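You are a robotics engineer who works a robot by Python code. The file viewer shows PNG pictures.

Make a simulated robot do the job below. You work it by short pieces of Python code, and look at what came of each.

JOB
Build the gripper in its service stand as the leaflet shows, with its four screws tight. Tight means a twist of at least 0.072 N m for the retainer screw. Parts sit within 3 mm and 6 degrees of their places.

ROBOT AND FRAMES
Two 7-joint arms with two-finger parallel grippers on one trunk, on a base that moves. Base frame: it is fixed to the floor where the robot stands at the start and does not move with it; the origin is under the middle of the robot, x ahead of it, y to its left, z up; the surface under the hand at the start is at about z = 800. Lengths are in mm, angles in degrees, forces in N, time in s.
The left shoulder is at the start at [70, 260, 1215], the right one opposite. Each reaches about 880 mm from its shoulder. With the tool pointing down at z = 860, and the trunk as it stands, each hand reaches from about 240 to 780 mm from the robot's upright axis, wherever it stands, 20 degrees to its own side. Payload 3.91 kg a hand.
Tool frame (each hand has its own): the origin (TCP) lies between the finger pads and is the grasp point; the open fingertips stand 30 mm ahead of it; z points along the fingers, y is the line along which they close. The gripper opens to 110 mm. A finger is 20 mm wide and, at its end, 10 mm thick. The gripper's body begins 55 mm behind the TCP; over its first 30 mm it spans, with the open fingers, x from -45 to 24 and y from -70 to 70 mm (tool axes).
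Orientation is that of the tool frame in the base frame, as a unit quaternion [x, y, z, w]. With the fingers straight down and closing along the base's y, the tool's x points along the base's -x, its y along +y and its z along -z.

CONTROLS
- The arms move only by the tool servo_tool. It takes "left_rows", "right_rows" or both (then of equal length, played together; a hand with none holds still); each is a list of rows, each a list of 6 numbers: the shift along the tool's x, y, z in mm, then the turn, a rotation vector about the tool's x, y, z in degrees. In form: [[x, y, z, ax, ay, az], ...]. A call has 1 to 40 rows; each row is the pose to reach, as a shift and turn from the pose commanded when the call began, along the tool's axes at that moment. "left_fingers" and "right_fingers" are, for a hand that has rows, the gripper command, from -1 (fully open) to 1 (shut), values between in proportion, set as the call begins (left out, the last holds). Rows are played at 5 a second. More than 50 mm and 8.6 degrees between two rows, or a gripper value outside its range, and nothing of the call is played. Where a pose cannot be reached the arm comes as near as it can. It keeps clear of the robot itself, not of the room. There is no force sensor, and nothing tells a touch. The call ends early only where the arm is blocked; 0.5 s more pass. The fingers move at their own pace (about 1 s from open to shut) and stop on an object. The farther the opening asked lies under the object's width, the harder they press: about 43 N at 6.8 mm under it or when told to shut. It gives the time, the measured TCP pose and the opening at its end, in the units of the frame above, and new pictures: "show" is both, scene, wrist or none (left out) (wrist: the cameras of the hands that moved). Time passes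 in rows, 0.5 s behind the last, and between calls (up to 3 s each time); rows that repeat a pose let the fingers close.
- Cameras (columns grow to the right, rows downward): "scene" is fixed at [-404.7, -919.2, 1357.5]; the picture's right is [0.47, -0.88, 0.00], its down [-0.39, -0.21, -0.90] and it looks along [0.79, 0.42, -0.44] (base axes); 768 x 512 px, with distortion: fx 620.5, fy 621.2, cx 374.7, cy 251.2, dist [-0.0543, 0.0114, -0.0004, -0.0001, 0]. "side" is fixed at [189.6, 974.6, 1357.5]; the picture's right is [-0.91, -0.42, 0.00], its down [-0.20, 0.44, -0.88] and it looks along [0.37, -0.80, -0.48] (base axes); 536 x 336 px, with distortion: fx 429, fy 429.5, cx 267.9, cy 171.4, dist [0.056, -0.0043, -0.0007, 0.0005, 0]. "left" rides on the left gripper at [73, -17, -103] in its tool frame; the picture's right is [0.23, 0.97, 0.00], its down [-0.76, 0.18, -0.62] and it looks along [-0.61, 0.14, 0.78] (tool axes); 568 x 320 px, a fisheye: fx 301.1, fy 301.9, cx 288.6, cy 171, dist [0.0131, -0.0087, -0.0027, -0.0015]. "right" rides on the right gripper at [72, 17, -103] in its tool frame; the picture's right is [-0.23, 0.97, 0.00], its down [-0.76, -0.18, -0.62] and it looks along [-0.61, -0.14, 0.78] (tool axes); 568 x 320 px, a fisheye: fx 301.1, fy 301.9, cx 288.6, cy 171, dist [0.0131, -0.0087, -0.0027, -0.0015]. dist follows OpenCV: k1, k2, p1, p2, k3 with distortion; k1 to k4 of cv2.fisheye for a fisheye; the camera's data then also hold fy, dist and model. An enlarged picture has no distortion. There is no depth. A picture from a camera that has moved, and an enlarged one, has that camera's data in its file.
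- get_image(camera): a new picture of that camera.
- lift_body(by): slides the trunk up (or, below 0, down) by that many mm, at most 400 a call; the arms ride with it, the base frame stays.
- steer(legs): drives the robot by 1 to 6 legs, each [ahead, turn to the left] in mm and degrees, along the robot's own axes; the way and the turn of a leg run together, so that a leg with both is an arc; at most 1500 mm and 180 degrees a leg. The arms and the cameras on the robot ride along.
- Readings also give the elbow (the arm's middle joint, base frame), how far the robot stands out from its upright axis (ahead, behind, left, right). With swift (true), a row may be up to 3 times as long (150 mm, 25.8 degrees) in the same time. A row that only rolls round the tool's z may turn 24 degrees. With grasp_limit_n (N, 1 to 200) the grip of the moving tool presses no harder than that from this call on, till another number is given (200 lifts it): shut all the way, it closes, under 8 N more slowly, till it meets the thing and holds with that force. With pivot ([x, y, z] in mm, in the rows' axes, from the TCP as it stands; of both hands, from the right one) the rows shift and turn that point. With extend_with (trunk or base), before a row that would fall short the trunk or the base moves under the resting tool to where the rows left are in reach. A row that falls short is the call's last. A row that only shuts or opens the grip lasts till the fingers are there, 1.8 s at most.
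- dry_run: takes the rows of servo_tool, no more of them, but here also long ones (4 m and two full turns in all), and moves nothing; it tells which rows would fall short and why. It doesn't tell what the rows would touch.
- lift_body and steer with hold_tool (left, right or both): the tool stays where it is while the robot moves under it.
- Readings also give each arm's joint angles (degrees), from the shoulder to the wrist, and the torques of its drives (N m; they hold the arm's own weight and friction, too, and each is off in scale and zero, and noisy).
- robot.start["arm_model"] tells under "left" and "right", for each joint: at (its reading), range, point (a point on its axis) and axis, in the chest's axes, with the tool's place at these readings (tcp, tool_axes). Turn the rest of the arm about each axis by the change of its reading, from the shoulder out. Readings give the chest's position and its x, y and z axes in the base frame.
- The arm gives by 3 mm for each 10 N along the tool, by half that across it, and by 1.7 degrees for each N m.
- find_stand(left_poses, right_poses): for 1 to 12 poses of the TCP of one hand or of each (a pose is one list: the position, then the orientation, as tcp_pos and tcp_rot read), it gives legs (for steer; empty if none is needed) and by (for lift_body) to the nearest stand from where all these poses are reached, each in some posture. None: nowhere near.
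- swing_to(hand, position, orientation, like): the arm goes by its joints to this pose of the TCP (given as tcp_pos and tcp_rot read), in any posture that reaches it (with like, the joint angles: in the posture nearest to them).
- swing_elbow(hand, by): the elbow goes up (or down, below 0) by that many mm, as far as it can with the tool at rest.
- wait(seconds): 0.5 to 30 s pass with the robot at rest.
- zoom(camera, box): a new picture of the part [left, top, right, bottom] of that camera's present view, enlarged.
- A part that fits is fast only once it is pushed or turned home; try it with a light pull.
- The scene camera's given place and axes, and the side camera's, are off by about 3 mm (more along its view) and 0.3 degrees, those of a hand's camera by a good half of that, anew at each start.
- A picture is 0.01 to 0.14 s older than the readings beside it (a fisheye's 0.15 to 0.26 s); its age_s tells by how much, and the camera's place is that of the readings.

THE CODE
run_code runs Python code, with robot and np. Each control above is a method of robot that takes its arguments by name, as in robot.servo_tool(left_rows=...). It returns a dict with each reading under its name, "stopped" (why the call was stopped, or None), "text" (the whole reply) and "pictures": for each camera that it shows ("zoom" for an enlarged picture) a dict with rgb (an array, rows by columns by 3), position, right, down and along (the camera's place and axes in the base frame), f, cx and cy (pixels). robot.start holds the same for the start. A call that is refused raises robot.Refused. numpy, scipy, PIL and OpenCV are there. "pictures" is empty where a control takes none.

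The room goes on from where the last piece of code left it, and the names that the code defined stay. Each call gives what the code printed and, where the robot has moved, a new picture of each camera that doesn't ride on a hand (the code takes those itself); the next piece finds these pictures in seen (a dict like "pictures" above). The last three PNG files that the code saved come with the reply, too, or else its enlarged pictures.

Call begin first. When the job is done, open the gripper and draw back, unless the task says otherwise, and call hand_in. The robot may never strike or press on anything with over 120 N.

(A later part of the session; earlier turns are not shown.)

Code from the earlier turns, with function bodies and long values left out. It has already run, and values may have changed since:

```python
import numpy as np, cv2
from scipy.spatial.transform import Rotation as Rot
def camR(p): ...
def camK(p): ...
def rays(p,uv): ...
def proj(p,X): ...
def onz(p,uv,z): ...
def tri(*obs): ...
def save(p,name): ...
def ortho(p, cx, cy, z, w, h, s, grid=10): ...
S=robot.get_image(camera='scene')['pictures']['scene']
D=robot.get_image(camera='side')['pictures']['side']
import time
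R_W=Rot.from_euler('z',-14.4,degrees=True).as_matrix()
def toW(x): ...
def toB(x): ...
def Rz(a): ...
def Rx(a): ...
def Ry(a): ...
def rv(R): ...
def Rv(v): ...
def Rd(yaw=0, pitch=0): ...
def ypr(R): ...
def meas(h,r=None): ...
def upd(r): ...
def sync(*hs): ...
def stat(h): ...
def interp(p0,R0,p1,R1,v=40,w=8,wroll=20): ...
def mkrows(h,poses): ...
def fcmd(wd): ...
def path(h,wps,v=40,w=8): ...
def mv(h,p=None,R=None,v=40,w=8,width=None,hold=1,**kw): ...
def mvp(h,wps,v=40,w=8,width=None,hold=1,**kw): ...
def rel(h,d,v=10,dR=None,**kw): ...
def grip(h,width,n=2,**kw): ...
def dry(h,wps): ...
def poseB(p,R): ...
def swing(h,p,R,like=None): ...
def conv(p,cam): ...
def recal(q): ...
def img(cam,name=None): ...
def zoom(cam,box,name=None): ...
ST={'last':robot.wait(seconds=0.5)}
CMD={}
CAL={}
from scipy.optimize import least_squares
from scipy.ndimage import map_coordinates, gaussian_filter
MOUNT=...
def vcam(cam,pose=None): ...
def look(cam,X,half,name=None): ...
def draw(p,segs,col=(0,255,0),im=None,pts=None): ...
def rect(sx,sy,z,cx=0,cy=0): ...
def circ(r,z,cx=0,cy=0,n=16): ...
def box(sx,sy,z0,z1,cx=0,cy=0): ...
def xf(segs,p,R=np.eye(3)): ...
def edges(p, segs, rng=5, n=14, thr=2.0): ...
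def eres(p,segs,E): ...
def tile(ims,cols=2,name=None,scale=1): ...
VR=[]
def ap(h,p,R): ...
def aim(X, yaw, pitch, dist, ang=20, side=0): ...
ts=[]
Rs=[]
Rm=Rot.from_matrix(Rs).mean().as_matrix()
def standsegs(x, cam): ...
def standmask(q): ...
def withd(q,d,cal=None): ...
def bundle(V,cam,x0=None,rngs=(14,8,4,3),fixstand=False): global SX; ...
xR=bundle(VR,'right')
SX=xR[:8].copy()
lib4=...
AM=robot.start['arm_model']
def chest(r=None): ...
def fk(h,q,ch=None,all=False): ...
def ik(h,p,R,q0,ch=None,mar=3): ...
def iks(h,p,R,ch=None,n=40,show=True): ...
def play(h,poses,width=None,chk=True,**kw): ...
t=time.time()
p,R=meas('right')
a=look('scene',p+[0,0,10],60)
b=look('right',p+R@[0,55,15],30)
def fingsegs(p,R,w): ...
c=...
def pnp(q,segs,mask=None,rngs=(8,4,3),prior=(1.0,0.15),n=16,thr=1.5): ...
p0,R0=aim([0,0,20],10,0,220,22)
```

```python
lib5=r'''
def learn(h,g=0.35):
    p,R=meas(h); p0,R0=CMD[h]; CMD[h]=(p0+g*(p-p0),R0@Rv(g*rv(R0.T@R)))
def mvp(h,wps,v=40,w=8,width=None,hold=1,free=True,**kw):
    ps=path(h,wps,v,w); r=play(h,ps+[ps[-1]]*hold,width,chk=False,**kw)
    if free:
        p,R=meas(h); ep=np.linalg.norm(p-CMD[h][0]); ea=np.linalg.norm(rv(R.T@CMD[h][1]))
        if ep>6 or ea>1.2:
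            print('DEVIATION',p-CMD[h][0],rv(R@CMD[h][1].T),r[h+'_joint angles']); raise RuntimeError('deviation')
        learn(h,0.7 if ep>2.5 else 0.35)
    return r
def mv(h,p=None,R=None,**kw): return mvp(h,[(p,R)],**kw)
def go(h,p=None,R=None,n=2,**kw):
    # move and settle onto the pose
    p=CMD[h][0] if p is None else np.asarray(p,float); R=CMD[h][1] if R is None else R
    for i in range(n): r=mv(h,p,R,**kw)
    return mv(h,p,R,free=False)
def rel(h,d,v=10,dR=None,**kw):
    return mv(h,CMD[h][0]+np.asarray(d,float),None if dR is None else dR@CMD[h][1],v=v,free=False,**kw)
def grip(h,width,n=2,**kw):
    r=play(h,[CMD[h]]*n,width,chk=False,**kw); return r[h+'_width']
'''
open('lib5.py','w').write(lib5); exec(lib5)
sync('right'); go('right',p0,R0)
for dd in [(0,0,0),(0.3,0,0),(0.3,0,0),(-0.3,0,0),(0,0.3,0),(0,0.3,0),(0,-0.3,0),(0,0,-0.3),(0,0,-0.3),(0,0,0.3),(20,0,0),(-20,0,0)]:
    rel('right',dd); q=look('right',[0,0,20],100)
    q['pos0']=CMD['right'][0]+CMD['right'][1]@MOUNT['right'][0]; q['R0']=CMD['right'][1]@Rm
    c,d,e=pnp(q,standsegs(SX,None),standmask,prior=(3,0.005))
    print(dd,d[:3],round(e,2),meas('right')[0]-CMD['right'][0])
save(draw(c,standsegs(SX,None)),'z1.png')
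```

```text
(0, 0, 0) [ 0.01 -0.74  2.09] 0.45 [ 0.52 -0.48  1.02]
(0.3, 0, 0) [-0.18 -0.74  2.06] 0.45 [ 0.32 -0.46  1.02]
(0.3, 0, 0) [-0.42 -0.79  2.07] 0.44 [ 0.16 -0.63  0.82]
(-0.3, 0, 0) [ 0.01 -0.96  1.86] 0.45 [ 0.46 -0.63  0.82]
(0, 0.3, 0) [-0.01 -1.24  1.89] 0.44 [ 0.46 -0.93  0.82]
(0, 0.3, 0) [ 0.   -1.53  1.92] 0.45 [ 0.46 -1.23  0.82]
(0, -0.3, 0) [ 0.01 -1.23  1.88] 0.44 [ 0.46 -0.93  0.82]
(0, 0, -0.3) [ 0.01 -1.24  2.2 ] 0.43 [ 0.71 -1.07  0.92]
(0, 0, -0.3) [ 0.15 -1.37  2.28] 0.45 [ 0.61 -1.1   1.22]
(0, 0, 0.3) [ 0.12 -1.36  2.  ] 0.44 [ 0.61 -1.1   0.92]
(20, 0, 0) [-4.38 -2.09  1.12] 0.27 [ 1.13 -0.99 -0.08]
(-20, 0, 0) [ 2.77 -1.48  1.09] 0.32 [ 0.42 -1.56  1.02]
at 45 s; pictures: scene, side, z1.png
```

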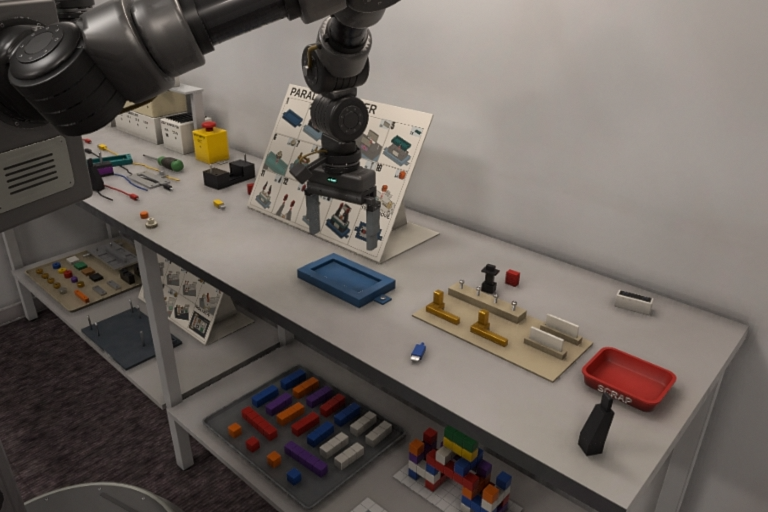

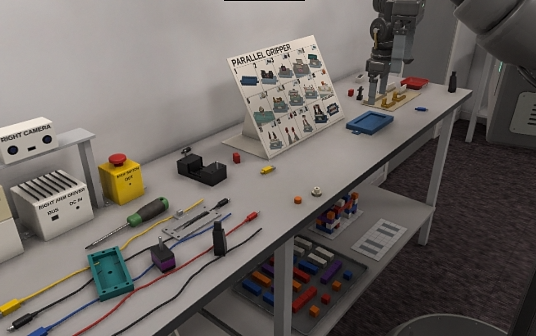

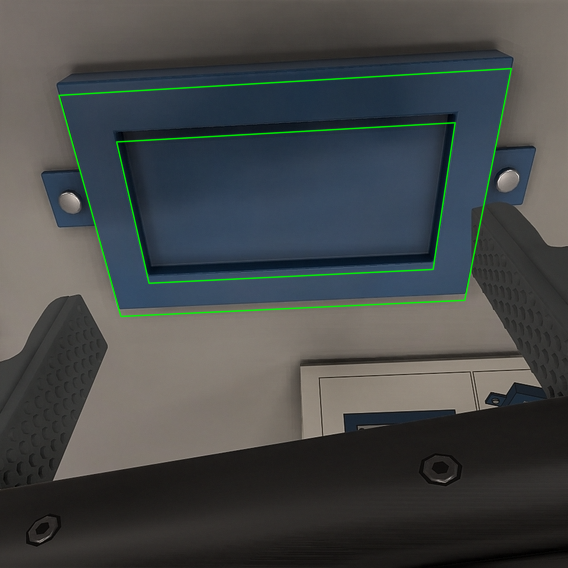

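```python
lib6=r'''
def upd(r):
    if 'left_tcp_pos' in r: ST['last']=r; ST['moved']=True
    if r.get('stopped'): print('STOPPED:',r['stopped'])
    return r
def rest(t=0.6):
    if ST.get('moved',True): upd(robot.wait(seconds=t)); ST['moved']=False
def _fuse(p,cam):
    if cam in('left','right'):
        tp,tR=meas(cam); t,Rc=MOUNT[cam]; R=p['R0']@Rc.T
        p['pos0raw']=p['pos0'].copy(); p['pos0']=0.5*(p['pos0']+tp+R@t); p['tool']=(p['pos0']-R@t,R); p['w']=ST['last'][cam+'_width']; recal(p)
    return p
def img(cam,name=None):
    rest(); p=_fuse(conv(robot.get_image(camera=cam)['pictures'][cam],cam),cam)
    if name: save(p,name)
    return p
def zoom(cam,box,name=None):
    rest(); p=_fuse(conv(robot.zoom(camera=cam,box=[int(round(b)) for b in box])['pictures']['zoom'],cam),cam)
    if name: save(p,name)
    return p
def basepose():
    x,y,a=ST['last']['robot x, y, heading']; w=toW([x,y,800]); return np.array([w[0],w[1],a+14.4])
def steer(legs,**kw):
    r=upd(robot.steer(legs=[[float(a),float(b)] for a,b in legs],**kw)); rest(); sync(); print('base',basepose()); return r
def lift(by,**kw):
    r=upd(robot.lift_body(by=float(by),**kw)); rest(); sync(); return r
'''
open('lib6.py','w').write(lib6); exec(lib6)
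mv('right',[-130,-20,350],Rd(20)); stat('right')
r=steer([[0,-37]]); print(r['text'])
stat('left');stat('right')
for h in('left','right'):
    for yaw in(0,90):
        print(h,yaw); iks(h,[0,0,60],Rd(yaw),n=25,show=4)
```

```text
right p [-128.47  -20.39  349.4 ] ypr [20.13 -0.11  0.01] w 110.0 q [-4.3, 128.9, 24.8, 140.7, -66.5, 36.6, 153.2] dcmd [ 1.   -0.25 -0.39]
base [-525.13  282.79  -22.3 ]
clock: 50.0
left_tcp_pos: [273.0, -160.0, 1148.3]
left_tcp_rot: [0.316, 0.949, 0.0, 0.0]
left_width: 110.0
left_joint angles: [122.1, 6.0, -78.0, 128.8, -79.5, 33.8, -140.5]
left_joint torques: [10.7, 4.08, 7.29, -3.27, -0.04, 0.07, 0.02]
left_elbow: [471.5, -18.4, 1424.1]
right_tcp_pos: [14.3, -501.3, 1151.0]
right_tcp_rot: [0.268, 0.963, -0.001, 0.001]
right_width: 110.0
right_joint angles: [-4.2, 128.9, 24.8, 140.7, -66.4, 36.6, 153.3]
right_joint torques: [7.25, 11.91, 4.02, -3.99, -0.08, 0.09, -0.36]
right_elbow: [-234.4, -506.0, 1456.8]
trunk travel left (down, up): [-724.0, 216.0]
robot x, y, heading: [3.2, -0.9, -36.7]
stands out: [473.0, 284.0, 347.0, 625.0]
chest position: [-0.8, -0.3, 1214.5]
chest axes: [[0.8003, -0.5996, -0.0003], [0.5996, 0.8003, -0.0002], [0.0003, 0.0, 1.0]]
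left p [-224.4   195.64  348.3 ] ypr [-22.43  -0.     0.  ] w 110.0 q [122.1, 6.0, -78.0, 128.8, -79.5, 33.8, -140.5] dcmd [0. 0. 0.]
right p [-390.1  -199.27  351.  ] ypr [-16.7    0.14  -0.08] w 110.0 q [-4.2, 128.9, 24.8, 140.7, -66.4, 36.6, 153.3] dcmd [0. 0. 0.]
left 0
left 90
right 0
right 90
21 [  93.   -2. -120.   64.  -63.   15.   46.] [-201.  -95.  416.]
at 51 s; pictures: scene, side
```

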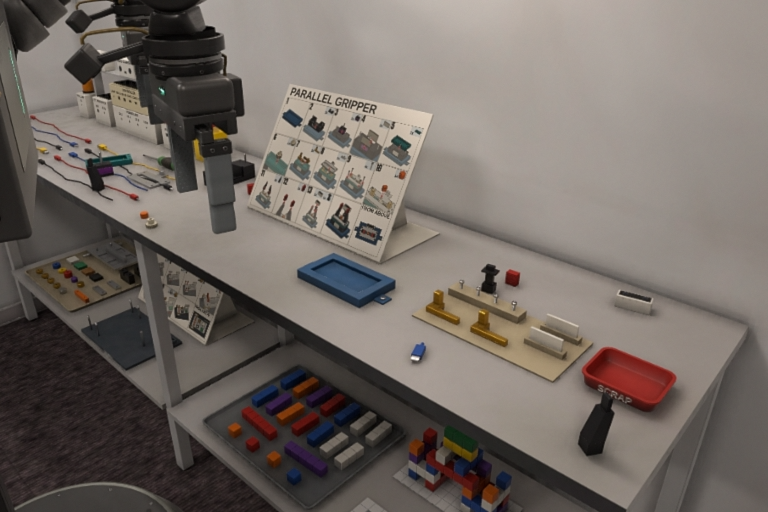

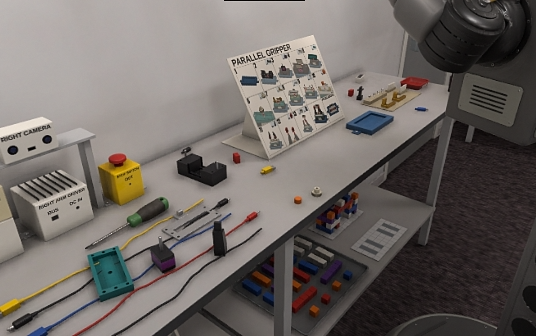

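```python
for h in('left','right'):
    p,R=fk(h,ST['last'][h+'_joint angles']); print(p-meas(h)[0],rv(R@meas(h)[1].T))
for n,p,yaw in [('stand',[0,0,60],0),('stand',[0,0,60],-90),('stand',[0,0,60],90),('housing',[193,631,50],0),('tray',[41,1000,40],0)]:
    print(n,yaw,dry('left',[([-150,250,200],Rd(yaw/2)),(p,Rd(yaw))]))
for n,p,yaw in [('stand',[0,0,60],0),('stand',[0,0,60],90)]:
    print('R',n,yaw,dry('right',[([-150,-50,200],Rd(yaw/2)),(p,Rd(yaw))]))
print(robot.find_stand(left_poses=[poseB([0,0,60],Rd(0)),poseB([193,631,50],Rd(0)),poseB([41,1000,40],Rd(0))])['text'])
```

```text
[-1.18 -1.29  1.01] [0.   0.01 0.05]
[-1.88 -0.87  0.63] [ 0.08  0.04 -0.13]
stand 0 every row is in reach
stand -90 left hand would fall short: row 2 (row 2: joint 5, 7 at its end (1 is at the shoulder); short by 326.0 mm and 46.0 degrees; another posture of the arm reaches the last pose; with extend_with the robot looks for a place from which the rows are in reach)
stand 90 every row is in reach
housing 0 left hand would fall short: row 2 (row 2: joint 3, 7 at its end (1 is at the shoulder); short by 305.0 mm and 0.0 degrees; another posture of the arm reaches the last pose; with extend_with the robot looks for a place from which the rows are in reach)
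tray 0 left hand would fall short: row 2 (row 2: joint 3, 4 at its end (1 is at the shoulder); short by 667.0 mm and 0.0 degrees; another posture of the arm reaches the last pose; with extend_with the robot looks for a place from which the rows are in reach)
R stand 0 right hand would fall short: row 1, 2 (row 1: joint 1, 2 at its end (1 is at the shoulder); short by 70.0 mm and 3.0 degrees; another posture of the arm reaches the last pose; with extend_with the robot looks for a place from which the rows are in reach)
R stand 90 right hand would fall short: row 1, 2 (row 1: joint 1, 2 at its end (1 is at the shoulder); short by 70.0 mm and 14.0 degrees; another posture of the arm reaches the last pose; with extend_with the robot looks for a place from which the rows are in reach)
legs: [[0.0, 45.0], [106.1, 0.0], [0.0, -60.0]]
by: -100.0
at 51 s; pictures: scene, side
```

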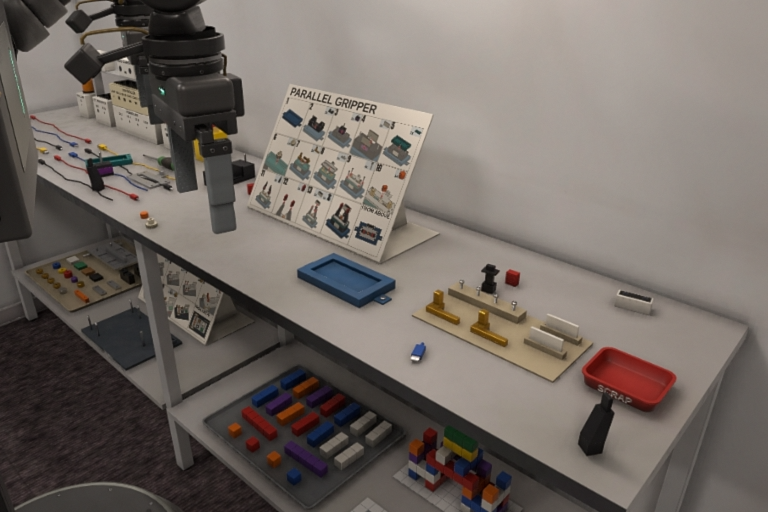

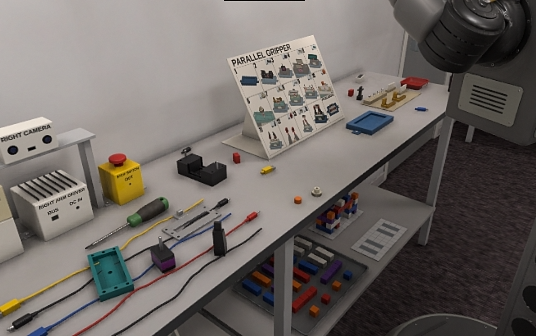

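```python
lib7=r'''
_AM={}
for h in('left','right'):
    m=AM[h]; A=np.array(m['axis']); A/=np.linalg.norm(A,axis=1,keepdims=True)
    Ks=np.array([[[0,-a[2],a[1]],[a[2],0,-a[0]],[-a[1],a[0],0]] for a in A]); U,_,Vt=np.linalg.svd(np.array(m['tool_axes']).T)
    _AM[h]=(A,Ks,Ks@Ks,np.array(m['point']),np.array(m['at']),np.array(m['tcp']),U@Vt,np.array(m['range']))
def fk(h,q,ch=None,all=False):
    A,K,K2,P,at,tcp,Rt,rg=_AM[h]; th=np.radians(np.asarray(q)-at); Rs=np.eye(3)+np.sin(th)[:,None,None]*K+(1-np.cos(th))[:,None,None]*K2
    cp,cR=ch or chest(); R=cR; t=cp; pts=np.zeros((7,3)); axs=np.zeros((7,3))
    for i in range(7):
        pts[i]=R@P[i]+t; axs[i]=R@A[i]; R=R@Rs[i]; t=pts[i]-R@P[i]
    if all: return R@tcp+t,R@Rt,pts,axs
    return R@tcp+t,R@Rt
def ik(h,p,R,q0,ch=None,free7=False,iters=60):
    ch=ch or chest(); rg=_AM[h][7]; mid=rg.mean(1); hw=(rg[:,1]-rg[:,0])/2; q=np.array(q0,float)
    for it in range(iters):
        pp,RR,pts,axs=fk(h,q,ch,True); M=R@RR.T
        er=0.5*np.array([M[2,1]-M[1,2],M[0,2]-M[2,0],M[1,0]-M[0,1]]) if np.trace(M)>1.5 else np.radians(rv(M))
        e=np.r_[p-pp,er*200]; J=np.c_[np.cross(axs,pp-pts),axs*200].T
        Ji=J.T@np.linalg.inv(J@J.T+4*np.eye(6)); m=hw-np.abs(q-mid); g=-np.sign(q-mid)*np.exp(-np.clip(m,-5,200)/12); g[6]=0
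        g=g/max(np.abs(g).max(),0.02)*(4 if it<iters-25 else 1 if it<iters-6 else 0)
        dq=np.degrees(Ji@e)+(np.eye(7)-Ji@J)@g; dq*=min(1,15/max(np.abs(dq).max(),1e-9)); q=q+dq
        q[6]=(q[6]+180)%360-180
    m=hw-np.abs(q-mid)
    return q,np.linalg.norm(e),m[:6].min()
NAT={'left':[90,40,-110,100,-60,0,0],'right':[90,40,-110,100,-60,0,0]}
def chestat(x,y,hd,dz=0): return np.array([x,y,414.6+dz]),Rz(hd)
'''
open('lib7.py','w').write(lib7); exec(lib7)
t=time.time()
for h,sg in(('left',1),('right',-1)):
  for dz in(-100,0,100):
    print(h,'dz',dz)
    for x in(350,450,520,600,680):
        row=[]
        for y in(-200,-100,0,100,260,400,550,700):
            q,e,m=ik(h,np.array([x,sg*y,70.]),Rd(0),NAT[h],chestat(0,0,0,dz))
            row.append('%3d(%4d)'%(m,q[6]) if e<1 else '   --    ')
        print(x,' '.join(row))
print(time.time()-t)
print(ik('left',np.array([520,260,70.]),Rd(0),NAT['left'],chestat(0,0,0,0)),ik('right',np.array([520,-260,70.]),Rd(0),NAT['left'],chestat(0,0,0,0)))
```

```text
left dz -100
350  -9(-158)   4(-147)  17(-144)   8(-147)   0(-168)   6( 158)  -7( 119)  -8(  81)
450 -11( 178)   6(-167)  20(-164)  25(-168)  20( 172)  12( 147)   5( 115)   4(  80)
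520 -18(-178)   3( 176)  18(-178)  23( 177)  20( 161)  14( 139)  10( 110)   5(  73)
600    --      -7( 167)  13( 162)  20( 161)  18( 148)  15( 128)  10(  98) -33( 140)
680    --        --     -12( 169)   9( 143)  13( 128)  11( 111) -25( 126)    --    
left dz 0
350 -10(-165)   3(-153)  15(-149)  15(-153)   7(-175)  13( 151)  11( 116)  11(  83)
450 -13( 169)   5(-173)  19(-169)  24(-173)  21( 167)  18( 142)  15( 113)  16(  82)
520 -21(-172)   2( 168)  18( 176)  23( 173)  22( 157)  19( 135)  17( 108)  10(  80)
600    --      -9( 172)  11( 155)  20( 157)  21( 144)  19( 125)  17(  98)    --    
680    --        --     -23(-178)   5( 144)  17( 125)  11( 112)    --        --    
left dz 100
350 -10( 178)   4(-165)  16(-160)  21(-164)  20( 171)  24( 140)  27( 110)  29(  84)
450 -20( 173)   4( 172)  18(-179)  23( 176)  24( 158)  24( 134)  26( 108)  27(  81)
520    --      -1( 148)  17( 165)  23( 163)  24( 148)  25( 128)  25( 104)  -1( 104)
600    --     -39(-153)   5( 145)  20( 145)  23( 136)  24( 118)  17(  99)    --    
680    --        --        --     -19( 168)   5( 131)  -8( 132)    --        --    
right dz -100
350  -9(-157)   4(-147)  17(-144)   8(-148)   0(-168)   6( 158)  -7( 119)  -8(  81)
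450 -11( 178)   6(-167)  20(-164)  25(-168)  20( 172)  12( 147)   5( 115)   4(  80)
520 -18(-178)   3( 176)  18(-178)  23( 177)  20( 161)  14( 139)  10( 110)   5(  73)
600    --      -7( 167)  13( 162)  20( 161)  18( 148)  15( 128)  10(  98) -34( 140)
680    --        --     -12( 169)   9( 143)  13( 128)  11( 111) -25( 126)    --    
right dz 0
350 -10(-165)   3(-153)  15(-149)  15(-153)   7(-175)  13( 151)  11( 115)  11(  83)
450 -13( 169)   5(-173)  19(-169)  24(-173)  21( 167)  18( 142)  15( 113)  16(  82)
520 -21(-172)   2( 168)  18( 176)  23( 173)  22( 157)  19( 135)  17( 108)  10(  80)
600    --      -9( 172)  12( 155)  20( 157)  21( 144)  19( 125)  17(  98)    --    
680    --        --     -23(-178)   5( 144)  17( 125)  11( 112)    --        --    
right dz 100
350 -10( 178)   4(-165)  16(-160)  21(-165)  20( 171)  24( 140)  27( 110)  29(  84)
450 -20( 173)   4( 172)  18(-179)  23( 176)  24( 158)  24( 134)  26( 108)  27(  81)
520    --      -1( 148)  17( 165)  23( 163)  24( 148)  25( 128)  25( 104)  -1( 104)
600    --     -39(-153)   5( 145)  20( 145)  23( 136)  24( 118)  17(  99)    --    
680    --        --        --     -19( 167)   5( 131)  -8( 132)    --        --    
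8.547591209411621
(array([  97.95,   31.29, -121.49,   99.94,  -61.98,    2.16,  157.28]), np.float64(2.622725263795451e-13), np.float64(22.01511925248444)) (array([  97.93,   31.34, -121.47,   99.94,  -61.97,    2.16,  157.25]), np.float64(2.374643317125605e-13), np.float64(22.02582639216024))
at 51 s; pictures: none, as the robot has not moved
```

```python
def swn(h,p,R):
    q,e,m=ik(h,np.asarray(p,float),R,NAT[h]); print('ik',q.round(),round(e,2),round(m))
    r=swing(h,p,R,like=q); rest(); sync(h); stat(h); return r
swn('right',[-230,-140,330],Rd(60))
swn('left',[-120,560,300],Rd(-60))
img('left','z1.png');
```

```text
ik [ 140.   37. -125.  123.  -67.   31.   87.] 0.0 17
Traceback (most recent call last):
  File "code19", line 5, in <module>
    swn('right',[-230,-140,330],Rd(60))
    ~~~^^^^^^^^^^^^^^^^^^^^^^^^^^^^^^^^
  File "code19", line 4, in swn
    r=swing(h,p,R,like=q); rest(); sync(h); stat(h); return r
Refused: it found no way there; nothing moved
at 51 s; pictures: scene, side
```

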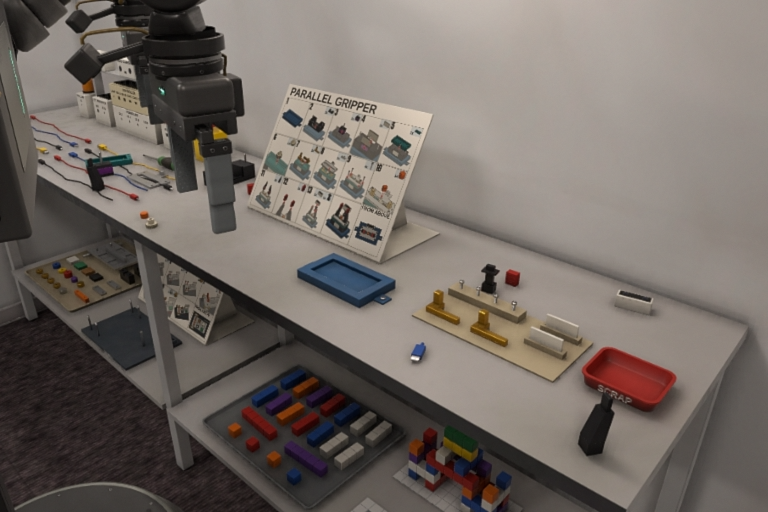

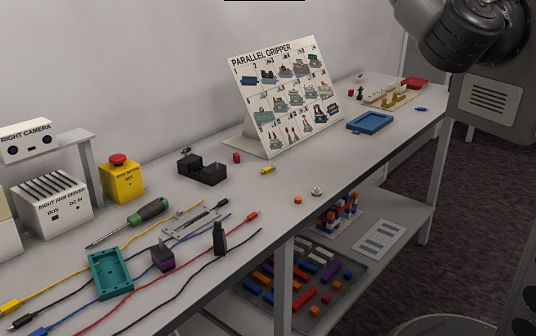

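```python
q0=np.array(ST['last']['right_joint angles'])
qs=[np.array(x,float) for x in ([-4,100,25,125,-66,20,150],[30,92,-12,125,-66,20,150],[70,88,-52,125,-66,20,150],[110,80,-95,125,-66,20,150],[125,55,-115,125,-66,25,130])]
for q in [q0]+qs:
    p,R,pts,_=fk('right',q,None,True); print(q,p,ypr(R),pts[3])
```

```text
[ -4.2 128.9  24.8 140.7 -66.4  36.6 153.3] [-391.98 -200.15  351.63] [-16.83   0.08  -0.01] [-630.47 -266.99  659.67]
[ -4. 100.  25. 125. -66.  20. 150.] [-302.38 -277.93  327.8 ] [-39.16  19.09  27.91] [-674.29 -339.87  491.16]
[ 30.  92. -12. 125. -66.  20. 150.] [-311.62 -270.46  285.76] [-43.19  13.7   35.08] [-687.2  -343.24  435.72]
[ 70.  88. -52. 125. -66.  20. 150.] [-295.65 -252.2   279.01] [-40.85  12.87  37.41] [-669.24 -349.49  419.75]
[110.  80. -95. 125. -66.  20. 150.] [-273.31 -223.06  270.89] [-32.35  11.16  32.34] [-619.78 -359.06  444.98]
[ 125.   55. -115.  125.  -66.   25.  130.] [-245.7  -150.87  270.15] [ 9.53  8.23 14.57] [-487.41 -334.26  541.56]
at 51 s; pictures: none, as the robot has not moved
```

```python
for q in qs:
    p,R=fk('right',q)
    try:
        swing('right',p,R,like=q); stat('right')
    except robot.Refused as e:
        print('refused',e); break
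rest(); sync('right')
```

```text
right p [-302.31 -277.4   328.7 ] ypr [-38.75  19.03  27.66] w 110.0 q [-1.5, 101.4, 21.2, 125.0, -64.3, 20.3, 150.0] dcmd [0.07 0.53 0.9 ]
right p [-311.81 -270.96  285.8 ] ypr [-43.05  13.67  34.96] w 110.0 q [34.1, 91.3, -15.1, 124.9, -67.4, 20.0, 149.9] dcmd [ 0.   -0.68 -0.43]
right p [-295.41 -252.81  278.7 ] ypr [-41.08  13.04  37.29] w 110.0 q [47.4, 87.1, -28.7, 125.1, -67.5, 19.2, 149.6] dcmd [-0.67 -0.51 -0.49]
right p [-272.9  -222.25  275.8 ] ypr [-32.5   11.01  32.37] w 110.0 q [105.1, 80.3, -90.5, 125.1, -66.4, 19.2, 149.6] dcmd [-0.36  0.72  0.06]
right p [-245.15 -151.01  280.7 ] ypr [ 9.78  8.09 14.51] w 110.0 q [121.1, 55.7, -109.3, 124.9, -69.5, 24.5, 129.7] dcmd [-0.59 -1.34  0.39]
at 61 s; pictures: scene, side
```

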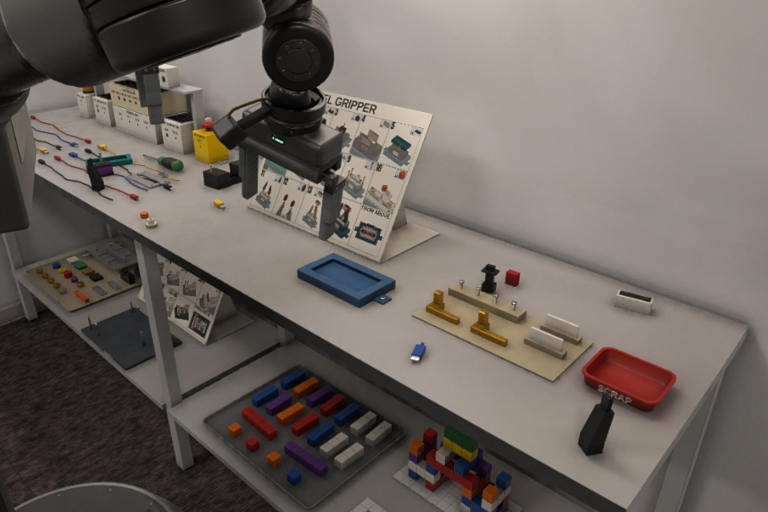

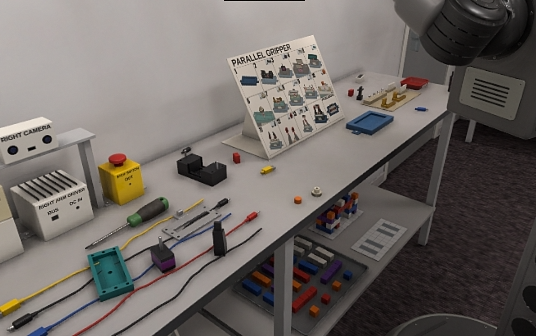

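```python
lib8=r'''
def Rypr(a): return Rz(a[0])@Ry(-a[1])@Rx(a[2])@np.diag([-1.,1,-1])
def qnow(h): return np.array(ST['last'][h+'_joint angles'],float)
def simq(h,poses,q=None,ch=None):
    q=qnow(h) if q is None else q; ch=ch or chest(); m7=999; mm=999; em=0; q7=q[6]
    for p,R in poses:
        qn,e,m=ik(h,p,R,q,ch,iters=9); q7+=(qn[6]-q[6]+180)%360-180; q=qn; m7=min(m7,172-abs(q7)); mm=min(mm,m); em=max(em,e)
    return m7,mm,em,q
def tpath(h,p,R,v=40,w=8):
    p0,R0=CMD[h]; p=np.asarray(p,float); a0=ypr(R0); a1=ypr(R); d=(a1-a0+180)%360-180; best=None
    for k in(0,-np.sign(d[0]) or 1):
        dd=d+[360*k,0,0]; n=int(max(1,np.ceil(np.linalg.norm(p-p0)/v),np.ceil(np.linalg.norm(dd)/w)))
        ps=[(p0+(p-p0)*i/n,Rypr(a0+dd*i/n)) for i in range(1,n+1)]
        m7,mm,em,q=simq(h,ps)
        if best is None or m7>best[0]: best=(m7,mm,em,q,ps)
        if m7>2: break
    return best
def tv(h,p,R,v=40,w=8,settle=0,force=False,**kw):
    m7,mm,em,q,ps=tpath(h,p,R,v,w)
    if (m7<1 or em>3 or mm<-1) and not force: raise RuntimeError('path bad: m7 %.0f margin %.0f err %.1f q %s'%(m7,mm,em,q.round()))
    play(h,ps+[ps[-1]],chk=False,**kw); pm,Rm_=meas(h)
    ep=np.linalg.norm(pm-CMD[h][0]); ea=np.linalg.norm(rv(Rm_.T@CMD[h][1]))
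    if ep>6 or ea>1.2:
        print('DEVIATION',pm-CMD[h][0],rv(Rm_@CMD[h][1].T),qnow(h)); raise RuntimeError('deviation')
    learn(h,0.7 if ep>2.5 else 0.35)
    if settle: go(h,p,R,n=settle)
def park(h,z=300,yaw=None,**kw):
    b=basepose(); s=1 if h=='left' else -1
    if CMD[h][0][2]<min(z,200)-5: mv(h,np.r_[CMD[h][0][:2],min(z,200)])
    p=np.r_[b[:2],0]+Rz(b[2])@[400,s*300,z]
    tv(h,p,Rd(b[2]+(-s*90 if yaw is None else yaw)),**kw)
def drive(x,y,hd):
    b=basepose(); d=np.array([x,y])-b[:2]; wrap=lambda a:(a+180)%360-180; L=np.linalg.norm(d)
    if L>8:
        a=np.degrees(np.arctan2(d[1],d[0]))
        if abs(wrap(a-b[2]))+abs(wrap(hd-a))>abs(wrap(a+180-b[2]))+abs(wrap(hd-a-180)): a=wrap(a+180); L=-L
        steer([[0,wrap(a-b[2])]]); b=basepose()
        if abs(wrap(a-b[2]))>0.6 and abs(L)>200: steer([[0,wrap(a-b[2])]])
        steer([[L,0]]); b=basepose()
    if abs(wrap(hd-b[2]))>0.5: steer([[0,wrap(hd-b[2])]])
'''
open('lib8.py','w').write(lib8); exec(lib8)
park('right'); stat('right')
try:
    park('left'); stat('left')
except RuntimeError as e: print(e)
```

```text
right p [-268.54 -145.14  299.9 ] ypr [67.48 -0.05  0.15] w 110.0 q [133.8, 44.3, -119.8, 132.0, -71.8, 24.3, 83.5] dcmd [ 0.22  0.92 -0.06]
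left p [-39.43 406.88 299.8 ] ypr [-112.11    0.15    0.05] w 110.0 q [132.1, 45.8, -117.1, 131.7, -74.3, 24.2, 82.6] dcmd [ 1.16 -1.1  -0.13]
at 71 s; pictures: scene, side
```

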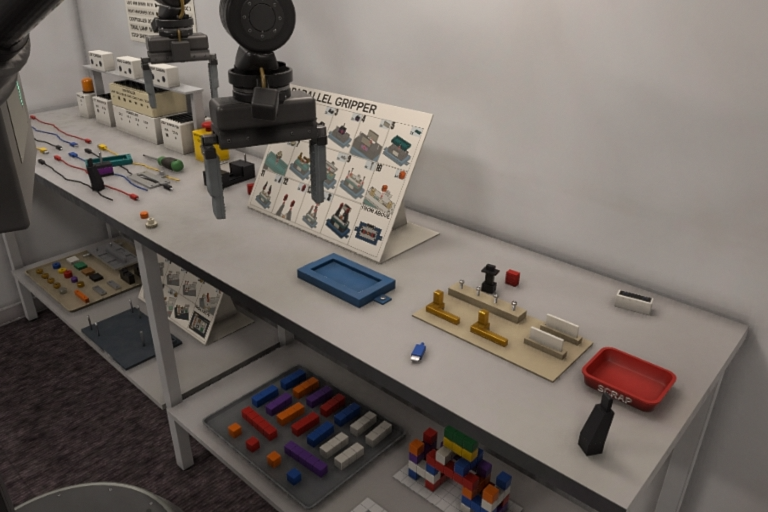

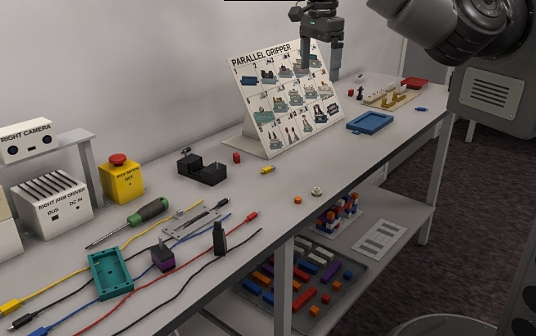

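```python
print(ST['last']['stands out'], toW(onz(D,(520,137),0)), toW(onz(D,(425,243),0)),toW(onz(S,(185,468),0)))
p=CMD['right'][0].copy()
try:
    tv('right',p+[0,-40,0],Rd(250,0)); tv('right',p+[0,-120,20],Rd(250,45)); stat('right')
except RuntimeError as e: print(e)
img('right','z1.png');
```

```text
[474.0, 284.0, 590.0, 583.0] [ -156.4  -2278.78  -800.  ] [-103.86 -571.31 -800.  ] [ -94.08  592.34 -800.  ]
path bad: m7 64 margin -6 err 0.0 q [ 134.   21. -141.  124.  -90.   12. -103.]
at 77 s; pictures: scene, side, z1.png
```

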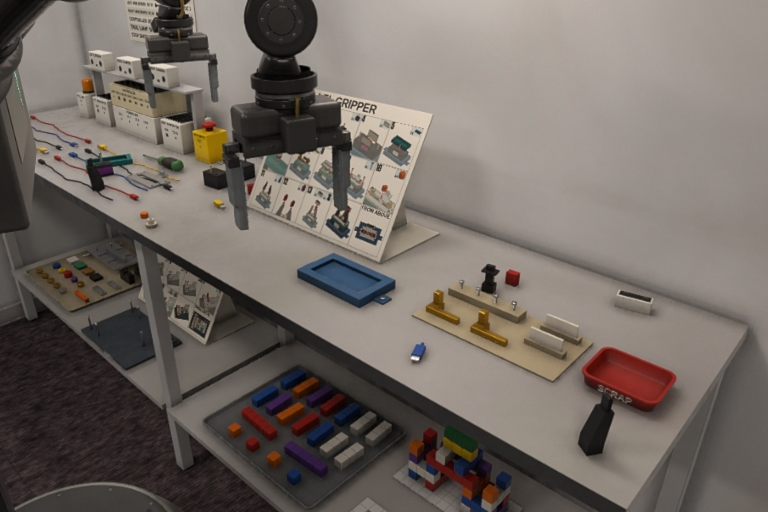

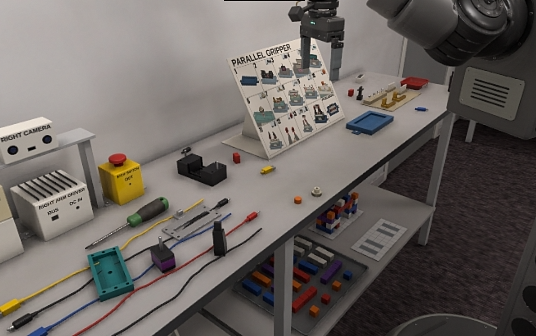

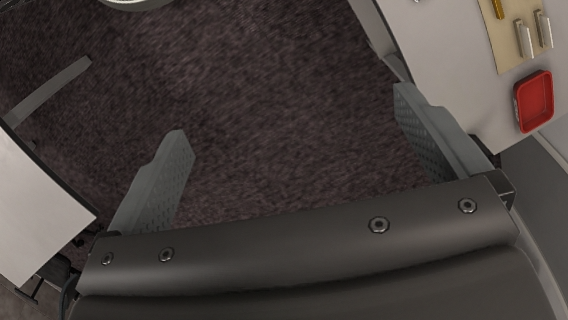

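```python
q=img('right')
print('foot',onz(q,(88,60),-800))
for z in(0,-50,-100): print(z,onz(q,(97,218),z),onz(q,(0,122),z))
print('base rim',[onz(q,u,-560) for u in[(100,2),(125,11),(150,9),(175,2)]], basepose())
S=img('scene'); D=img('side')
for z in(-600,-560,-500,-450):
    X=np.r_[onz(S,[(22,507),(55,489),(100,483),(140,488),(167,506)],z),onz(q,[(100,2),(125,11),(150,9),(175,2)],z),onz(D,[(397,333),(420,319),(450,314),(480,317)],z)]
    print(z,np.linalg.norm(X[:,:2]-basepose()[:2],axis=1).round())
```

```text
foot [-1160.77   121.81  -800.  ]
0 [-851.05 -269.44    0.  ] [-842.9    54.68    0.  ]
-50 [-927.87 -287.6   -50.  ] [-918.71   76.43  -50.  ]
-100 [-1004.68  -305.77  -100.  ] [-994.52   98.17 -100.  ]
base rim [array([-774.85,  186.2 , -560.  ]), array([-724.02,   90.84, -560.  ]), array([-649.9 ,   31.59, -560.  ]), array([-568.41,   -8.79, -560.  ])] [-525.13  282.79  -22.3 ]
-600 [288. 300. 284. 272. 253. 285. 286. 283. 293. 248. 263. 286. 309.]
-560 [244. 255. 244. 241. 235. 268. 276. 280. 295. 231. 232. 245. 264.]
-500 [178. 188. 188. 203. 218. 245. 265. 279. 299. 217. 194. 187. 197.]
-450 [123. 133. 146. 181. 214. 229. 259. 279. 304. 216. 172. 143. 142.]
at 77 s; pictures: none, as the robot has not moved
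```

```python
tv('right',[-480,-330,330],Rd(180,0)); a=img('right')
try:
    tv('right',[-560,-380,330],Rd(150,22)); stat('right')
except RuntimeError as e: print(e)
b=img('right'); tile([a,b],2,'z1.png');
```

```text
Traceback (most recent call last):
  File "code25", line 2, in <module>
    tv('right',[-480,-330,330],Rd(180,0)); a=img('right')
    ~~^^^^^^^^^^^^^^^^^^^^^^^^^^^^^^^^^^^
RuntimeError: path bad: m7 69 margin -37 err 0.0 q [ 170.   86. -132.  125. -121.   24.  -83.]
at 77 s; pictures: none, as the robot has not moved
```

```python
for p,R in [([-300,-300,280],Rd(200,0)),([-300,-300,280],Rd(200,15)),([-300,-350,250],Rd(190,25)),([-250,-300,250],Rd(180,20)),([-250,-200,250],Rd(180,20))]:
    print(tpath('right',p,R)[:4])
tv('right',[-270,-260,270],Rd(185,0)); stat('right')
img('right','z1.png');
```

```text
(np.float64(67.42723428511339), np.float64(4.0687181440303135), np.float64(5.020443574699886e-13), array([ 138.31,   59.3 , -134.25,  114.85,  -79.93,   20.16,  -84.29]))
(np.float64(68.37966403893925), np.float64(-0.008103138563910761), np.float64(6.597475709887557e-13), array([ 134.45,   46.8 , -138.7 ,  109.59,  -84.01,   24.97,  -84.46]))
(np.float64(67.7942563024502), np.float64(-2.827541344726768), np.float64(5.240934410510332e-13), array([ 125.64,   40.68, -145.21,   92.05,  -86.83,   28.12,  -89.78]))
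(np.float64(69.06625633150792), np.float64(1.7368264023842244), np.float64(4.781683289910785e-13), array([ 124.02,   37.03, -140.01,   92.44,  -82.26,   33.11,  -72.83]))
(np.float64(71.47017306363539), np.float64(7.89093485325607), np.float64(4.624164348880461e-13), array([ 125.11,   33.62, -133.28,  109.49,  -76.11,   33.99,  -49.73]))
right p [-270.98 -261.51  268.8 ] ypr [-175.24   -0.21   -0.25] w 110.0 q [131.5, 54.9, -127.7, 117.0, -77.5, 19.1, -60.8] dcmd [-0.64 -0.98 -0.78]
at 80 s; pictures: scene, side, z1.png
```

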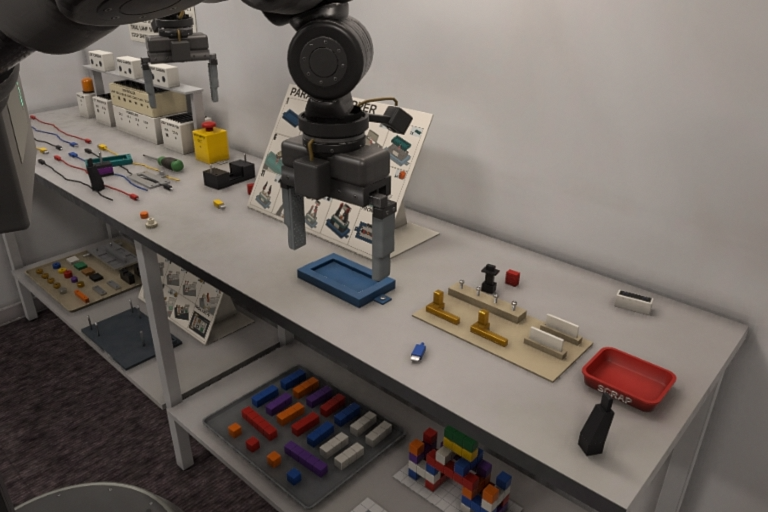

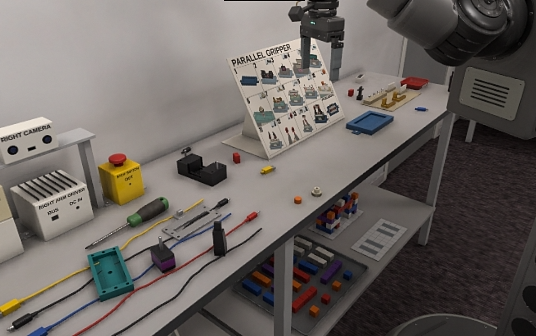

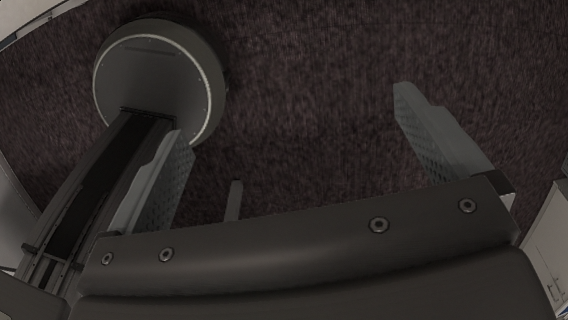

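```python
tv('right',[-300,-250,330],Rd(235,0)); a=img('right')
for p,R in [([-150,750,330],Rd(100,0)),([-150,750,330],Rd(110,0)),([-200,850,330],Rd(120,0)),([-200,850,330],Rd(120,15))]:
    print(tpath('left',p,R)[:4])
tv('left',[-150,750,330],Rd(110,0)); stat('left')
b=img('left'); tile([a,b],2,'z1.png');
```

```text
(np.float64(41.09686176469489), np.float64(-67.01732391882922), np.float64(3.897156375123865e-13), array([ 167.71,   99.21, -103.38,  130.64, -151.02,   27.4 , -130.9 ]))
(np.float64(51.100852158494774), np.float64(-67.0911345904864), np.float64(4.3486471699778456e-13), array([ 168.02,   99.22, -103.63,  130.65, -151.09,   27.4 , -120.9 ]))
(np.float64(43.91441703999399), np.float64(-87.95522078322446), np.float64(4.668745069308349e-13), array([ 166.8 ,  104.19,  -84.65,  109.69, -171.96,    5.67, -128.09]))
(np.float64(49.17147805907109), np.float64(-87.69083574556907), np.float64(4.162804161682561e-13), array([ 165.27,  103.35,  -96.  ,  119.83, -171.69,    7.08, -122.83]))
Traceback (most recent call last):
  File "code27", line 5, in <module>
    tv('left',[-150,750,330],Rd(110,0)); stat('left')
    ~~^^^^^^^^^^^^^^^^^^^^^^^^^^^^^^^^^
RuntimeError: path bad: m7 51 margin -67 err 0.0 q [ 168.   99. -104.  131. -151.   27. -121.]
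at 82 s; pictures: scene, side
```

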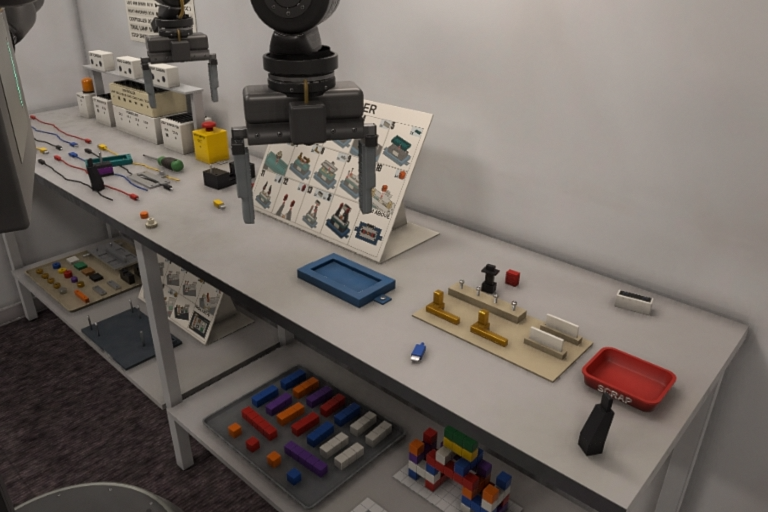

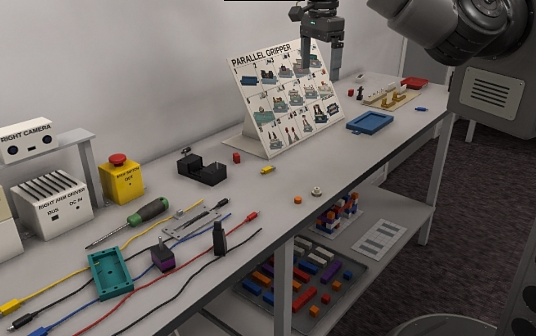

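```python
for p,R in [([-40,600,250],Rd(110,0)),([-60,700,220],Rd(110,0))]:
    print(tpath('left',p,R)[:4])
tv('left',[-30,560,250],Rd(125,0)); stat('left')
b=img('left'); tile([a,b],2,'z1.png');
```

```text
(np.float64(84.07649138218736), np.float64(-8.25896187926206), np.float64(3.4572652214883484e-13), array([ 147.48,   78.22, -134.68,  132.49,  -92.26,   15.54,  -87.92]))
(np.float64(61.9873338069865), np.float64(-29.693641361072366), np.float64(4.631237302954756e-13), array([ 149.47,   98.42, -125.54,  124.87, -113.69,    7.11, -110.01]))
left p [-30.76 559.32 249.8 ] ypr [125.18   0.03   0.16] w 110.0 q [141.6, 70.2, -133.9, 132.3, -83.7, 15.4, -65.9] dcmd [-0.5  -0.44 -0.13]
at 87 s; pictures: scene, side, z1.png
```

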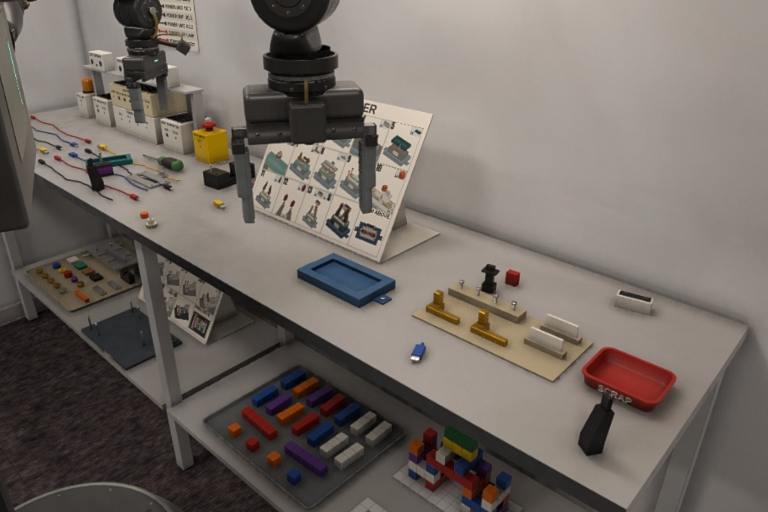

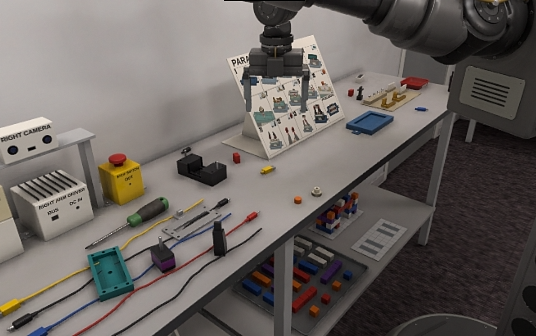

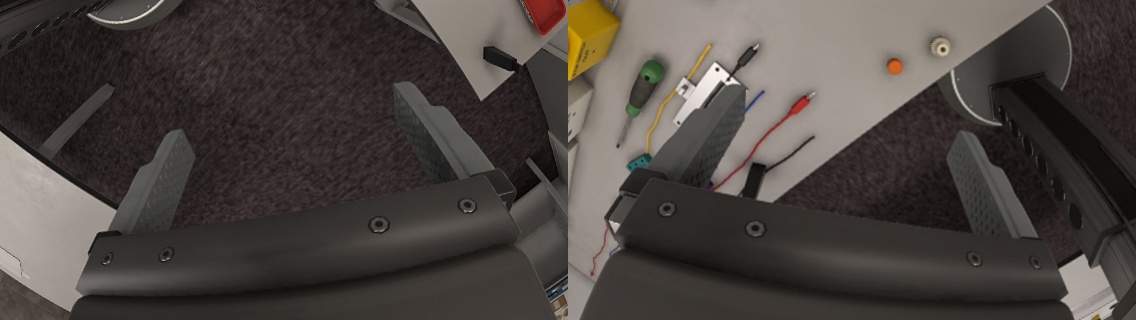

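```python
z=zoom('left',[468,220,568,320],'z1.png')
for u in[(490,285),(520,265),(530,300),(560,310)]: print(onz(b,u,-70))
```

```text
[-1098.73   540.64   -70.  ]
[-1073.4    410.03   -70.  ]
[-1596.66   391.27   -70.  ]
[-2346.4    159.51   -70.  ]
at 87 s; pictures: z1.png
```

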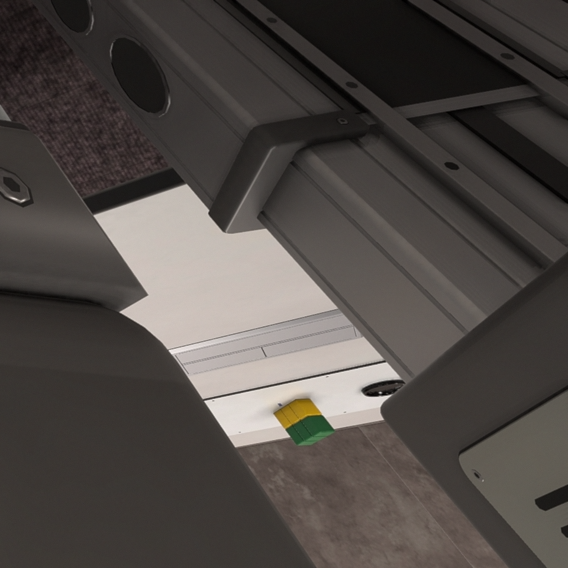

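```python
park('left',z=280); park('right',z=280)
drive(-510,0,0); print(ST['last']['text'])
```

```text
base [-528.12  283.98  -86.4 ]
base [-512.14   -1.    -86.4 ]
base [-512.56   -0.59    0.3 ]
clock: 106.8
left_tcp_pos: [410.5, -84.2, 1080.4]
left_tcp_rot: [0.79, 0.613, 0.001, 0.0]
left_width: 110.0
left_joint angles: [133.8, 44.3, -124.3, 133.1, -68.4, 20.9, 83.4]
left_joint torques: [10.77, -7.56, 7.58, -1.69, 0.08, 0.06, 0.0]
left_elbow: [353.2, 139.4, 1407.8]
right_tcp_pos: [265.7, -665.5, 1079.7]
right_tcp_rot: [-0.614, 0.79, 0.0, 0.003]
right_width: 110.0
right_joint angles: [132.9, 44.0, -123.3, 132.6, -68.7, 20.8, 83.8]
right_joint torques: [14.81, -3.6, 5.07, -2.46, -0.09, 0.07, -0.36]
right_elbow: [107.1, -839.1, 1408.6]
trunk travel left (down, up): [-735.0, 205.0]
robot x, y, heading: [-55.1, -278.5, -14.1]
stands out: [475.0, 284.0, 585.0, 583.0]
chest position: [-52.9, -278.2, 1223.7]
chest axes: [[0.9693, -0.2459, -0.0002], [0.2459, 0.9693, 0.0], [0.0002, -0.0001, 1.0]]
at 107 s; pictures: scene, side
```

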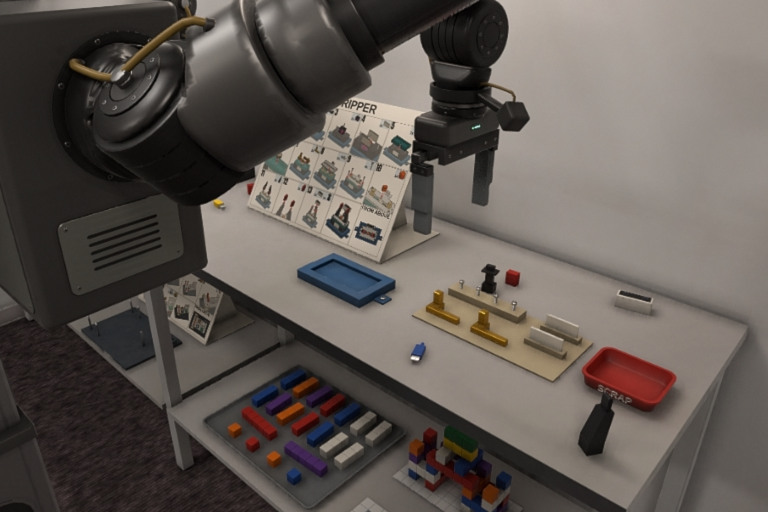

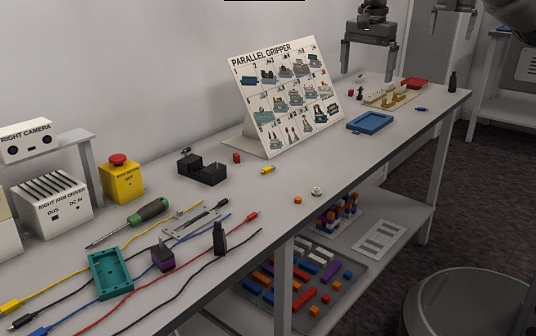

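```python
Ml=np.array([[0.2274,0.9738,0],[-0.7614,0.1778,-0.6235],[-0.6071,0.1418,0.7818]]).T; U,_,Vt=np.linalg.svd(Ml)
MOUNT['left']=(np.array([72.6,-17.0,-103.4]),U@Vt)
def calviews(h,L):
    V=[]
    for a in L:
        p,R=aim([0,0,20],*a)
        try: tv(h,p,R)
        except RuntimeError as e:
            print(a,e)
            if 'path bad' in str(e): continue
            raise
        V.append(look(h,[0,0,20],100))
    return V
LR=[(90,0,380,22),(90,0,200,24),(45,0,210,22),(45,15,260,22),(90,-12,260,22),(135,0,200,24),(180,0,360,22),(180,0,185,22),(180,-15,240,22),(225,0,220,22),(270,0,200,24),(270,-15,260,22),(270,0,380,22),(310,0,220,22),(310,15,240,22)]
VR2=calviews('right',LR); park('right',z=280)
VL=calviews('left',[(-a[0],)+a[1:] for a in LR]); park('left',z=280)
print(len(VR2),len(VL))
tile([draw(q,standsegs(SX,None)) for q in VR2[:6]+VL[:6]],6,'z1.png',0.4);
```

```text
15 15
at 190 s; pictures: scene, side, z1.png
```

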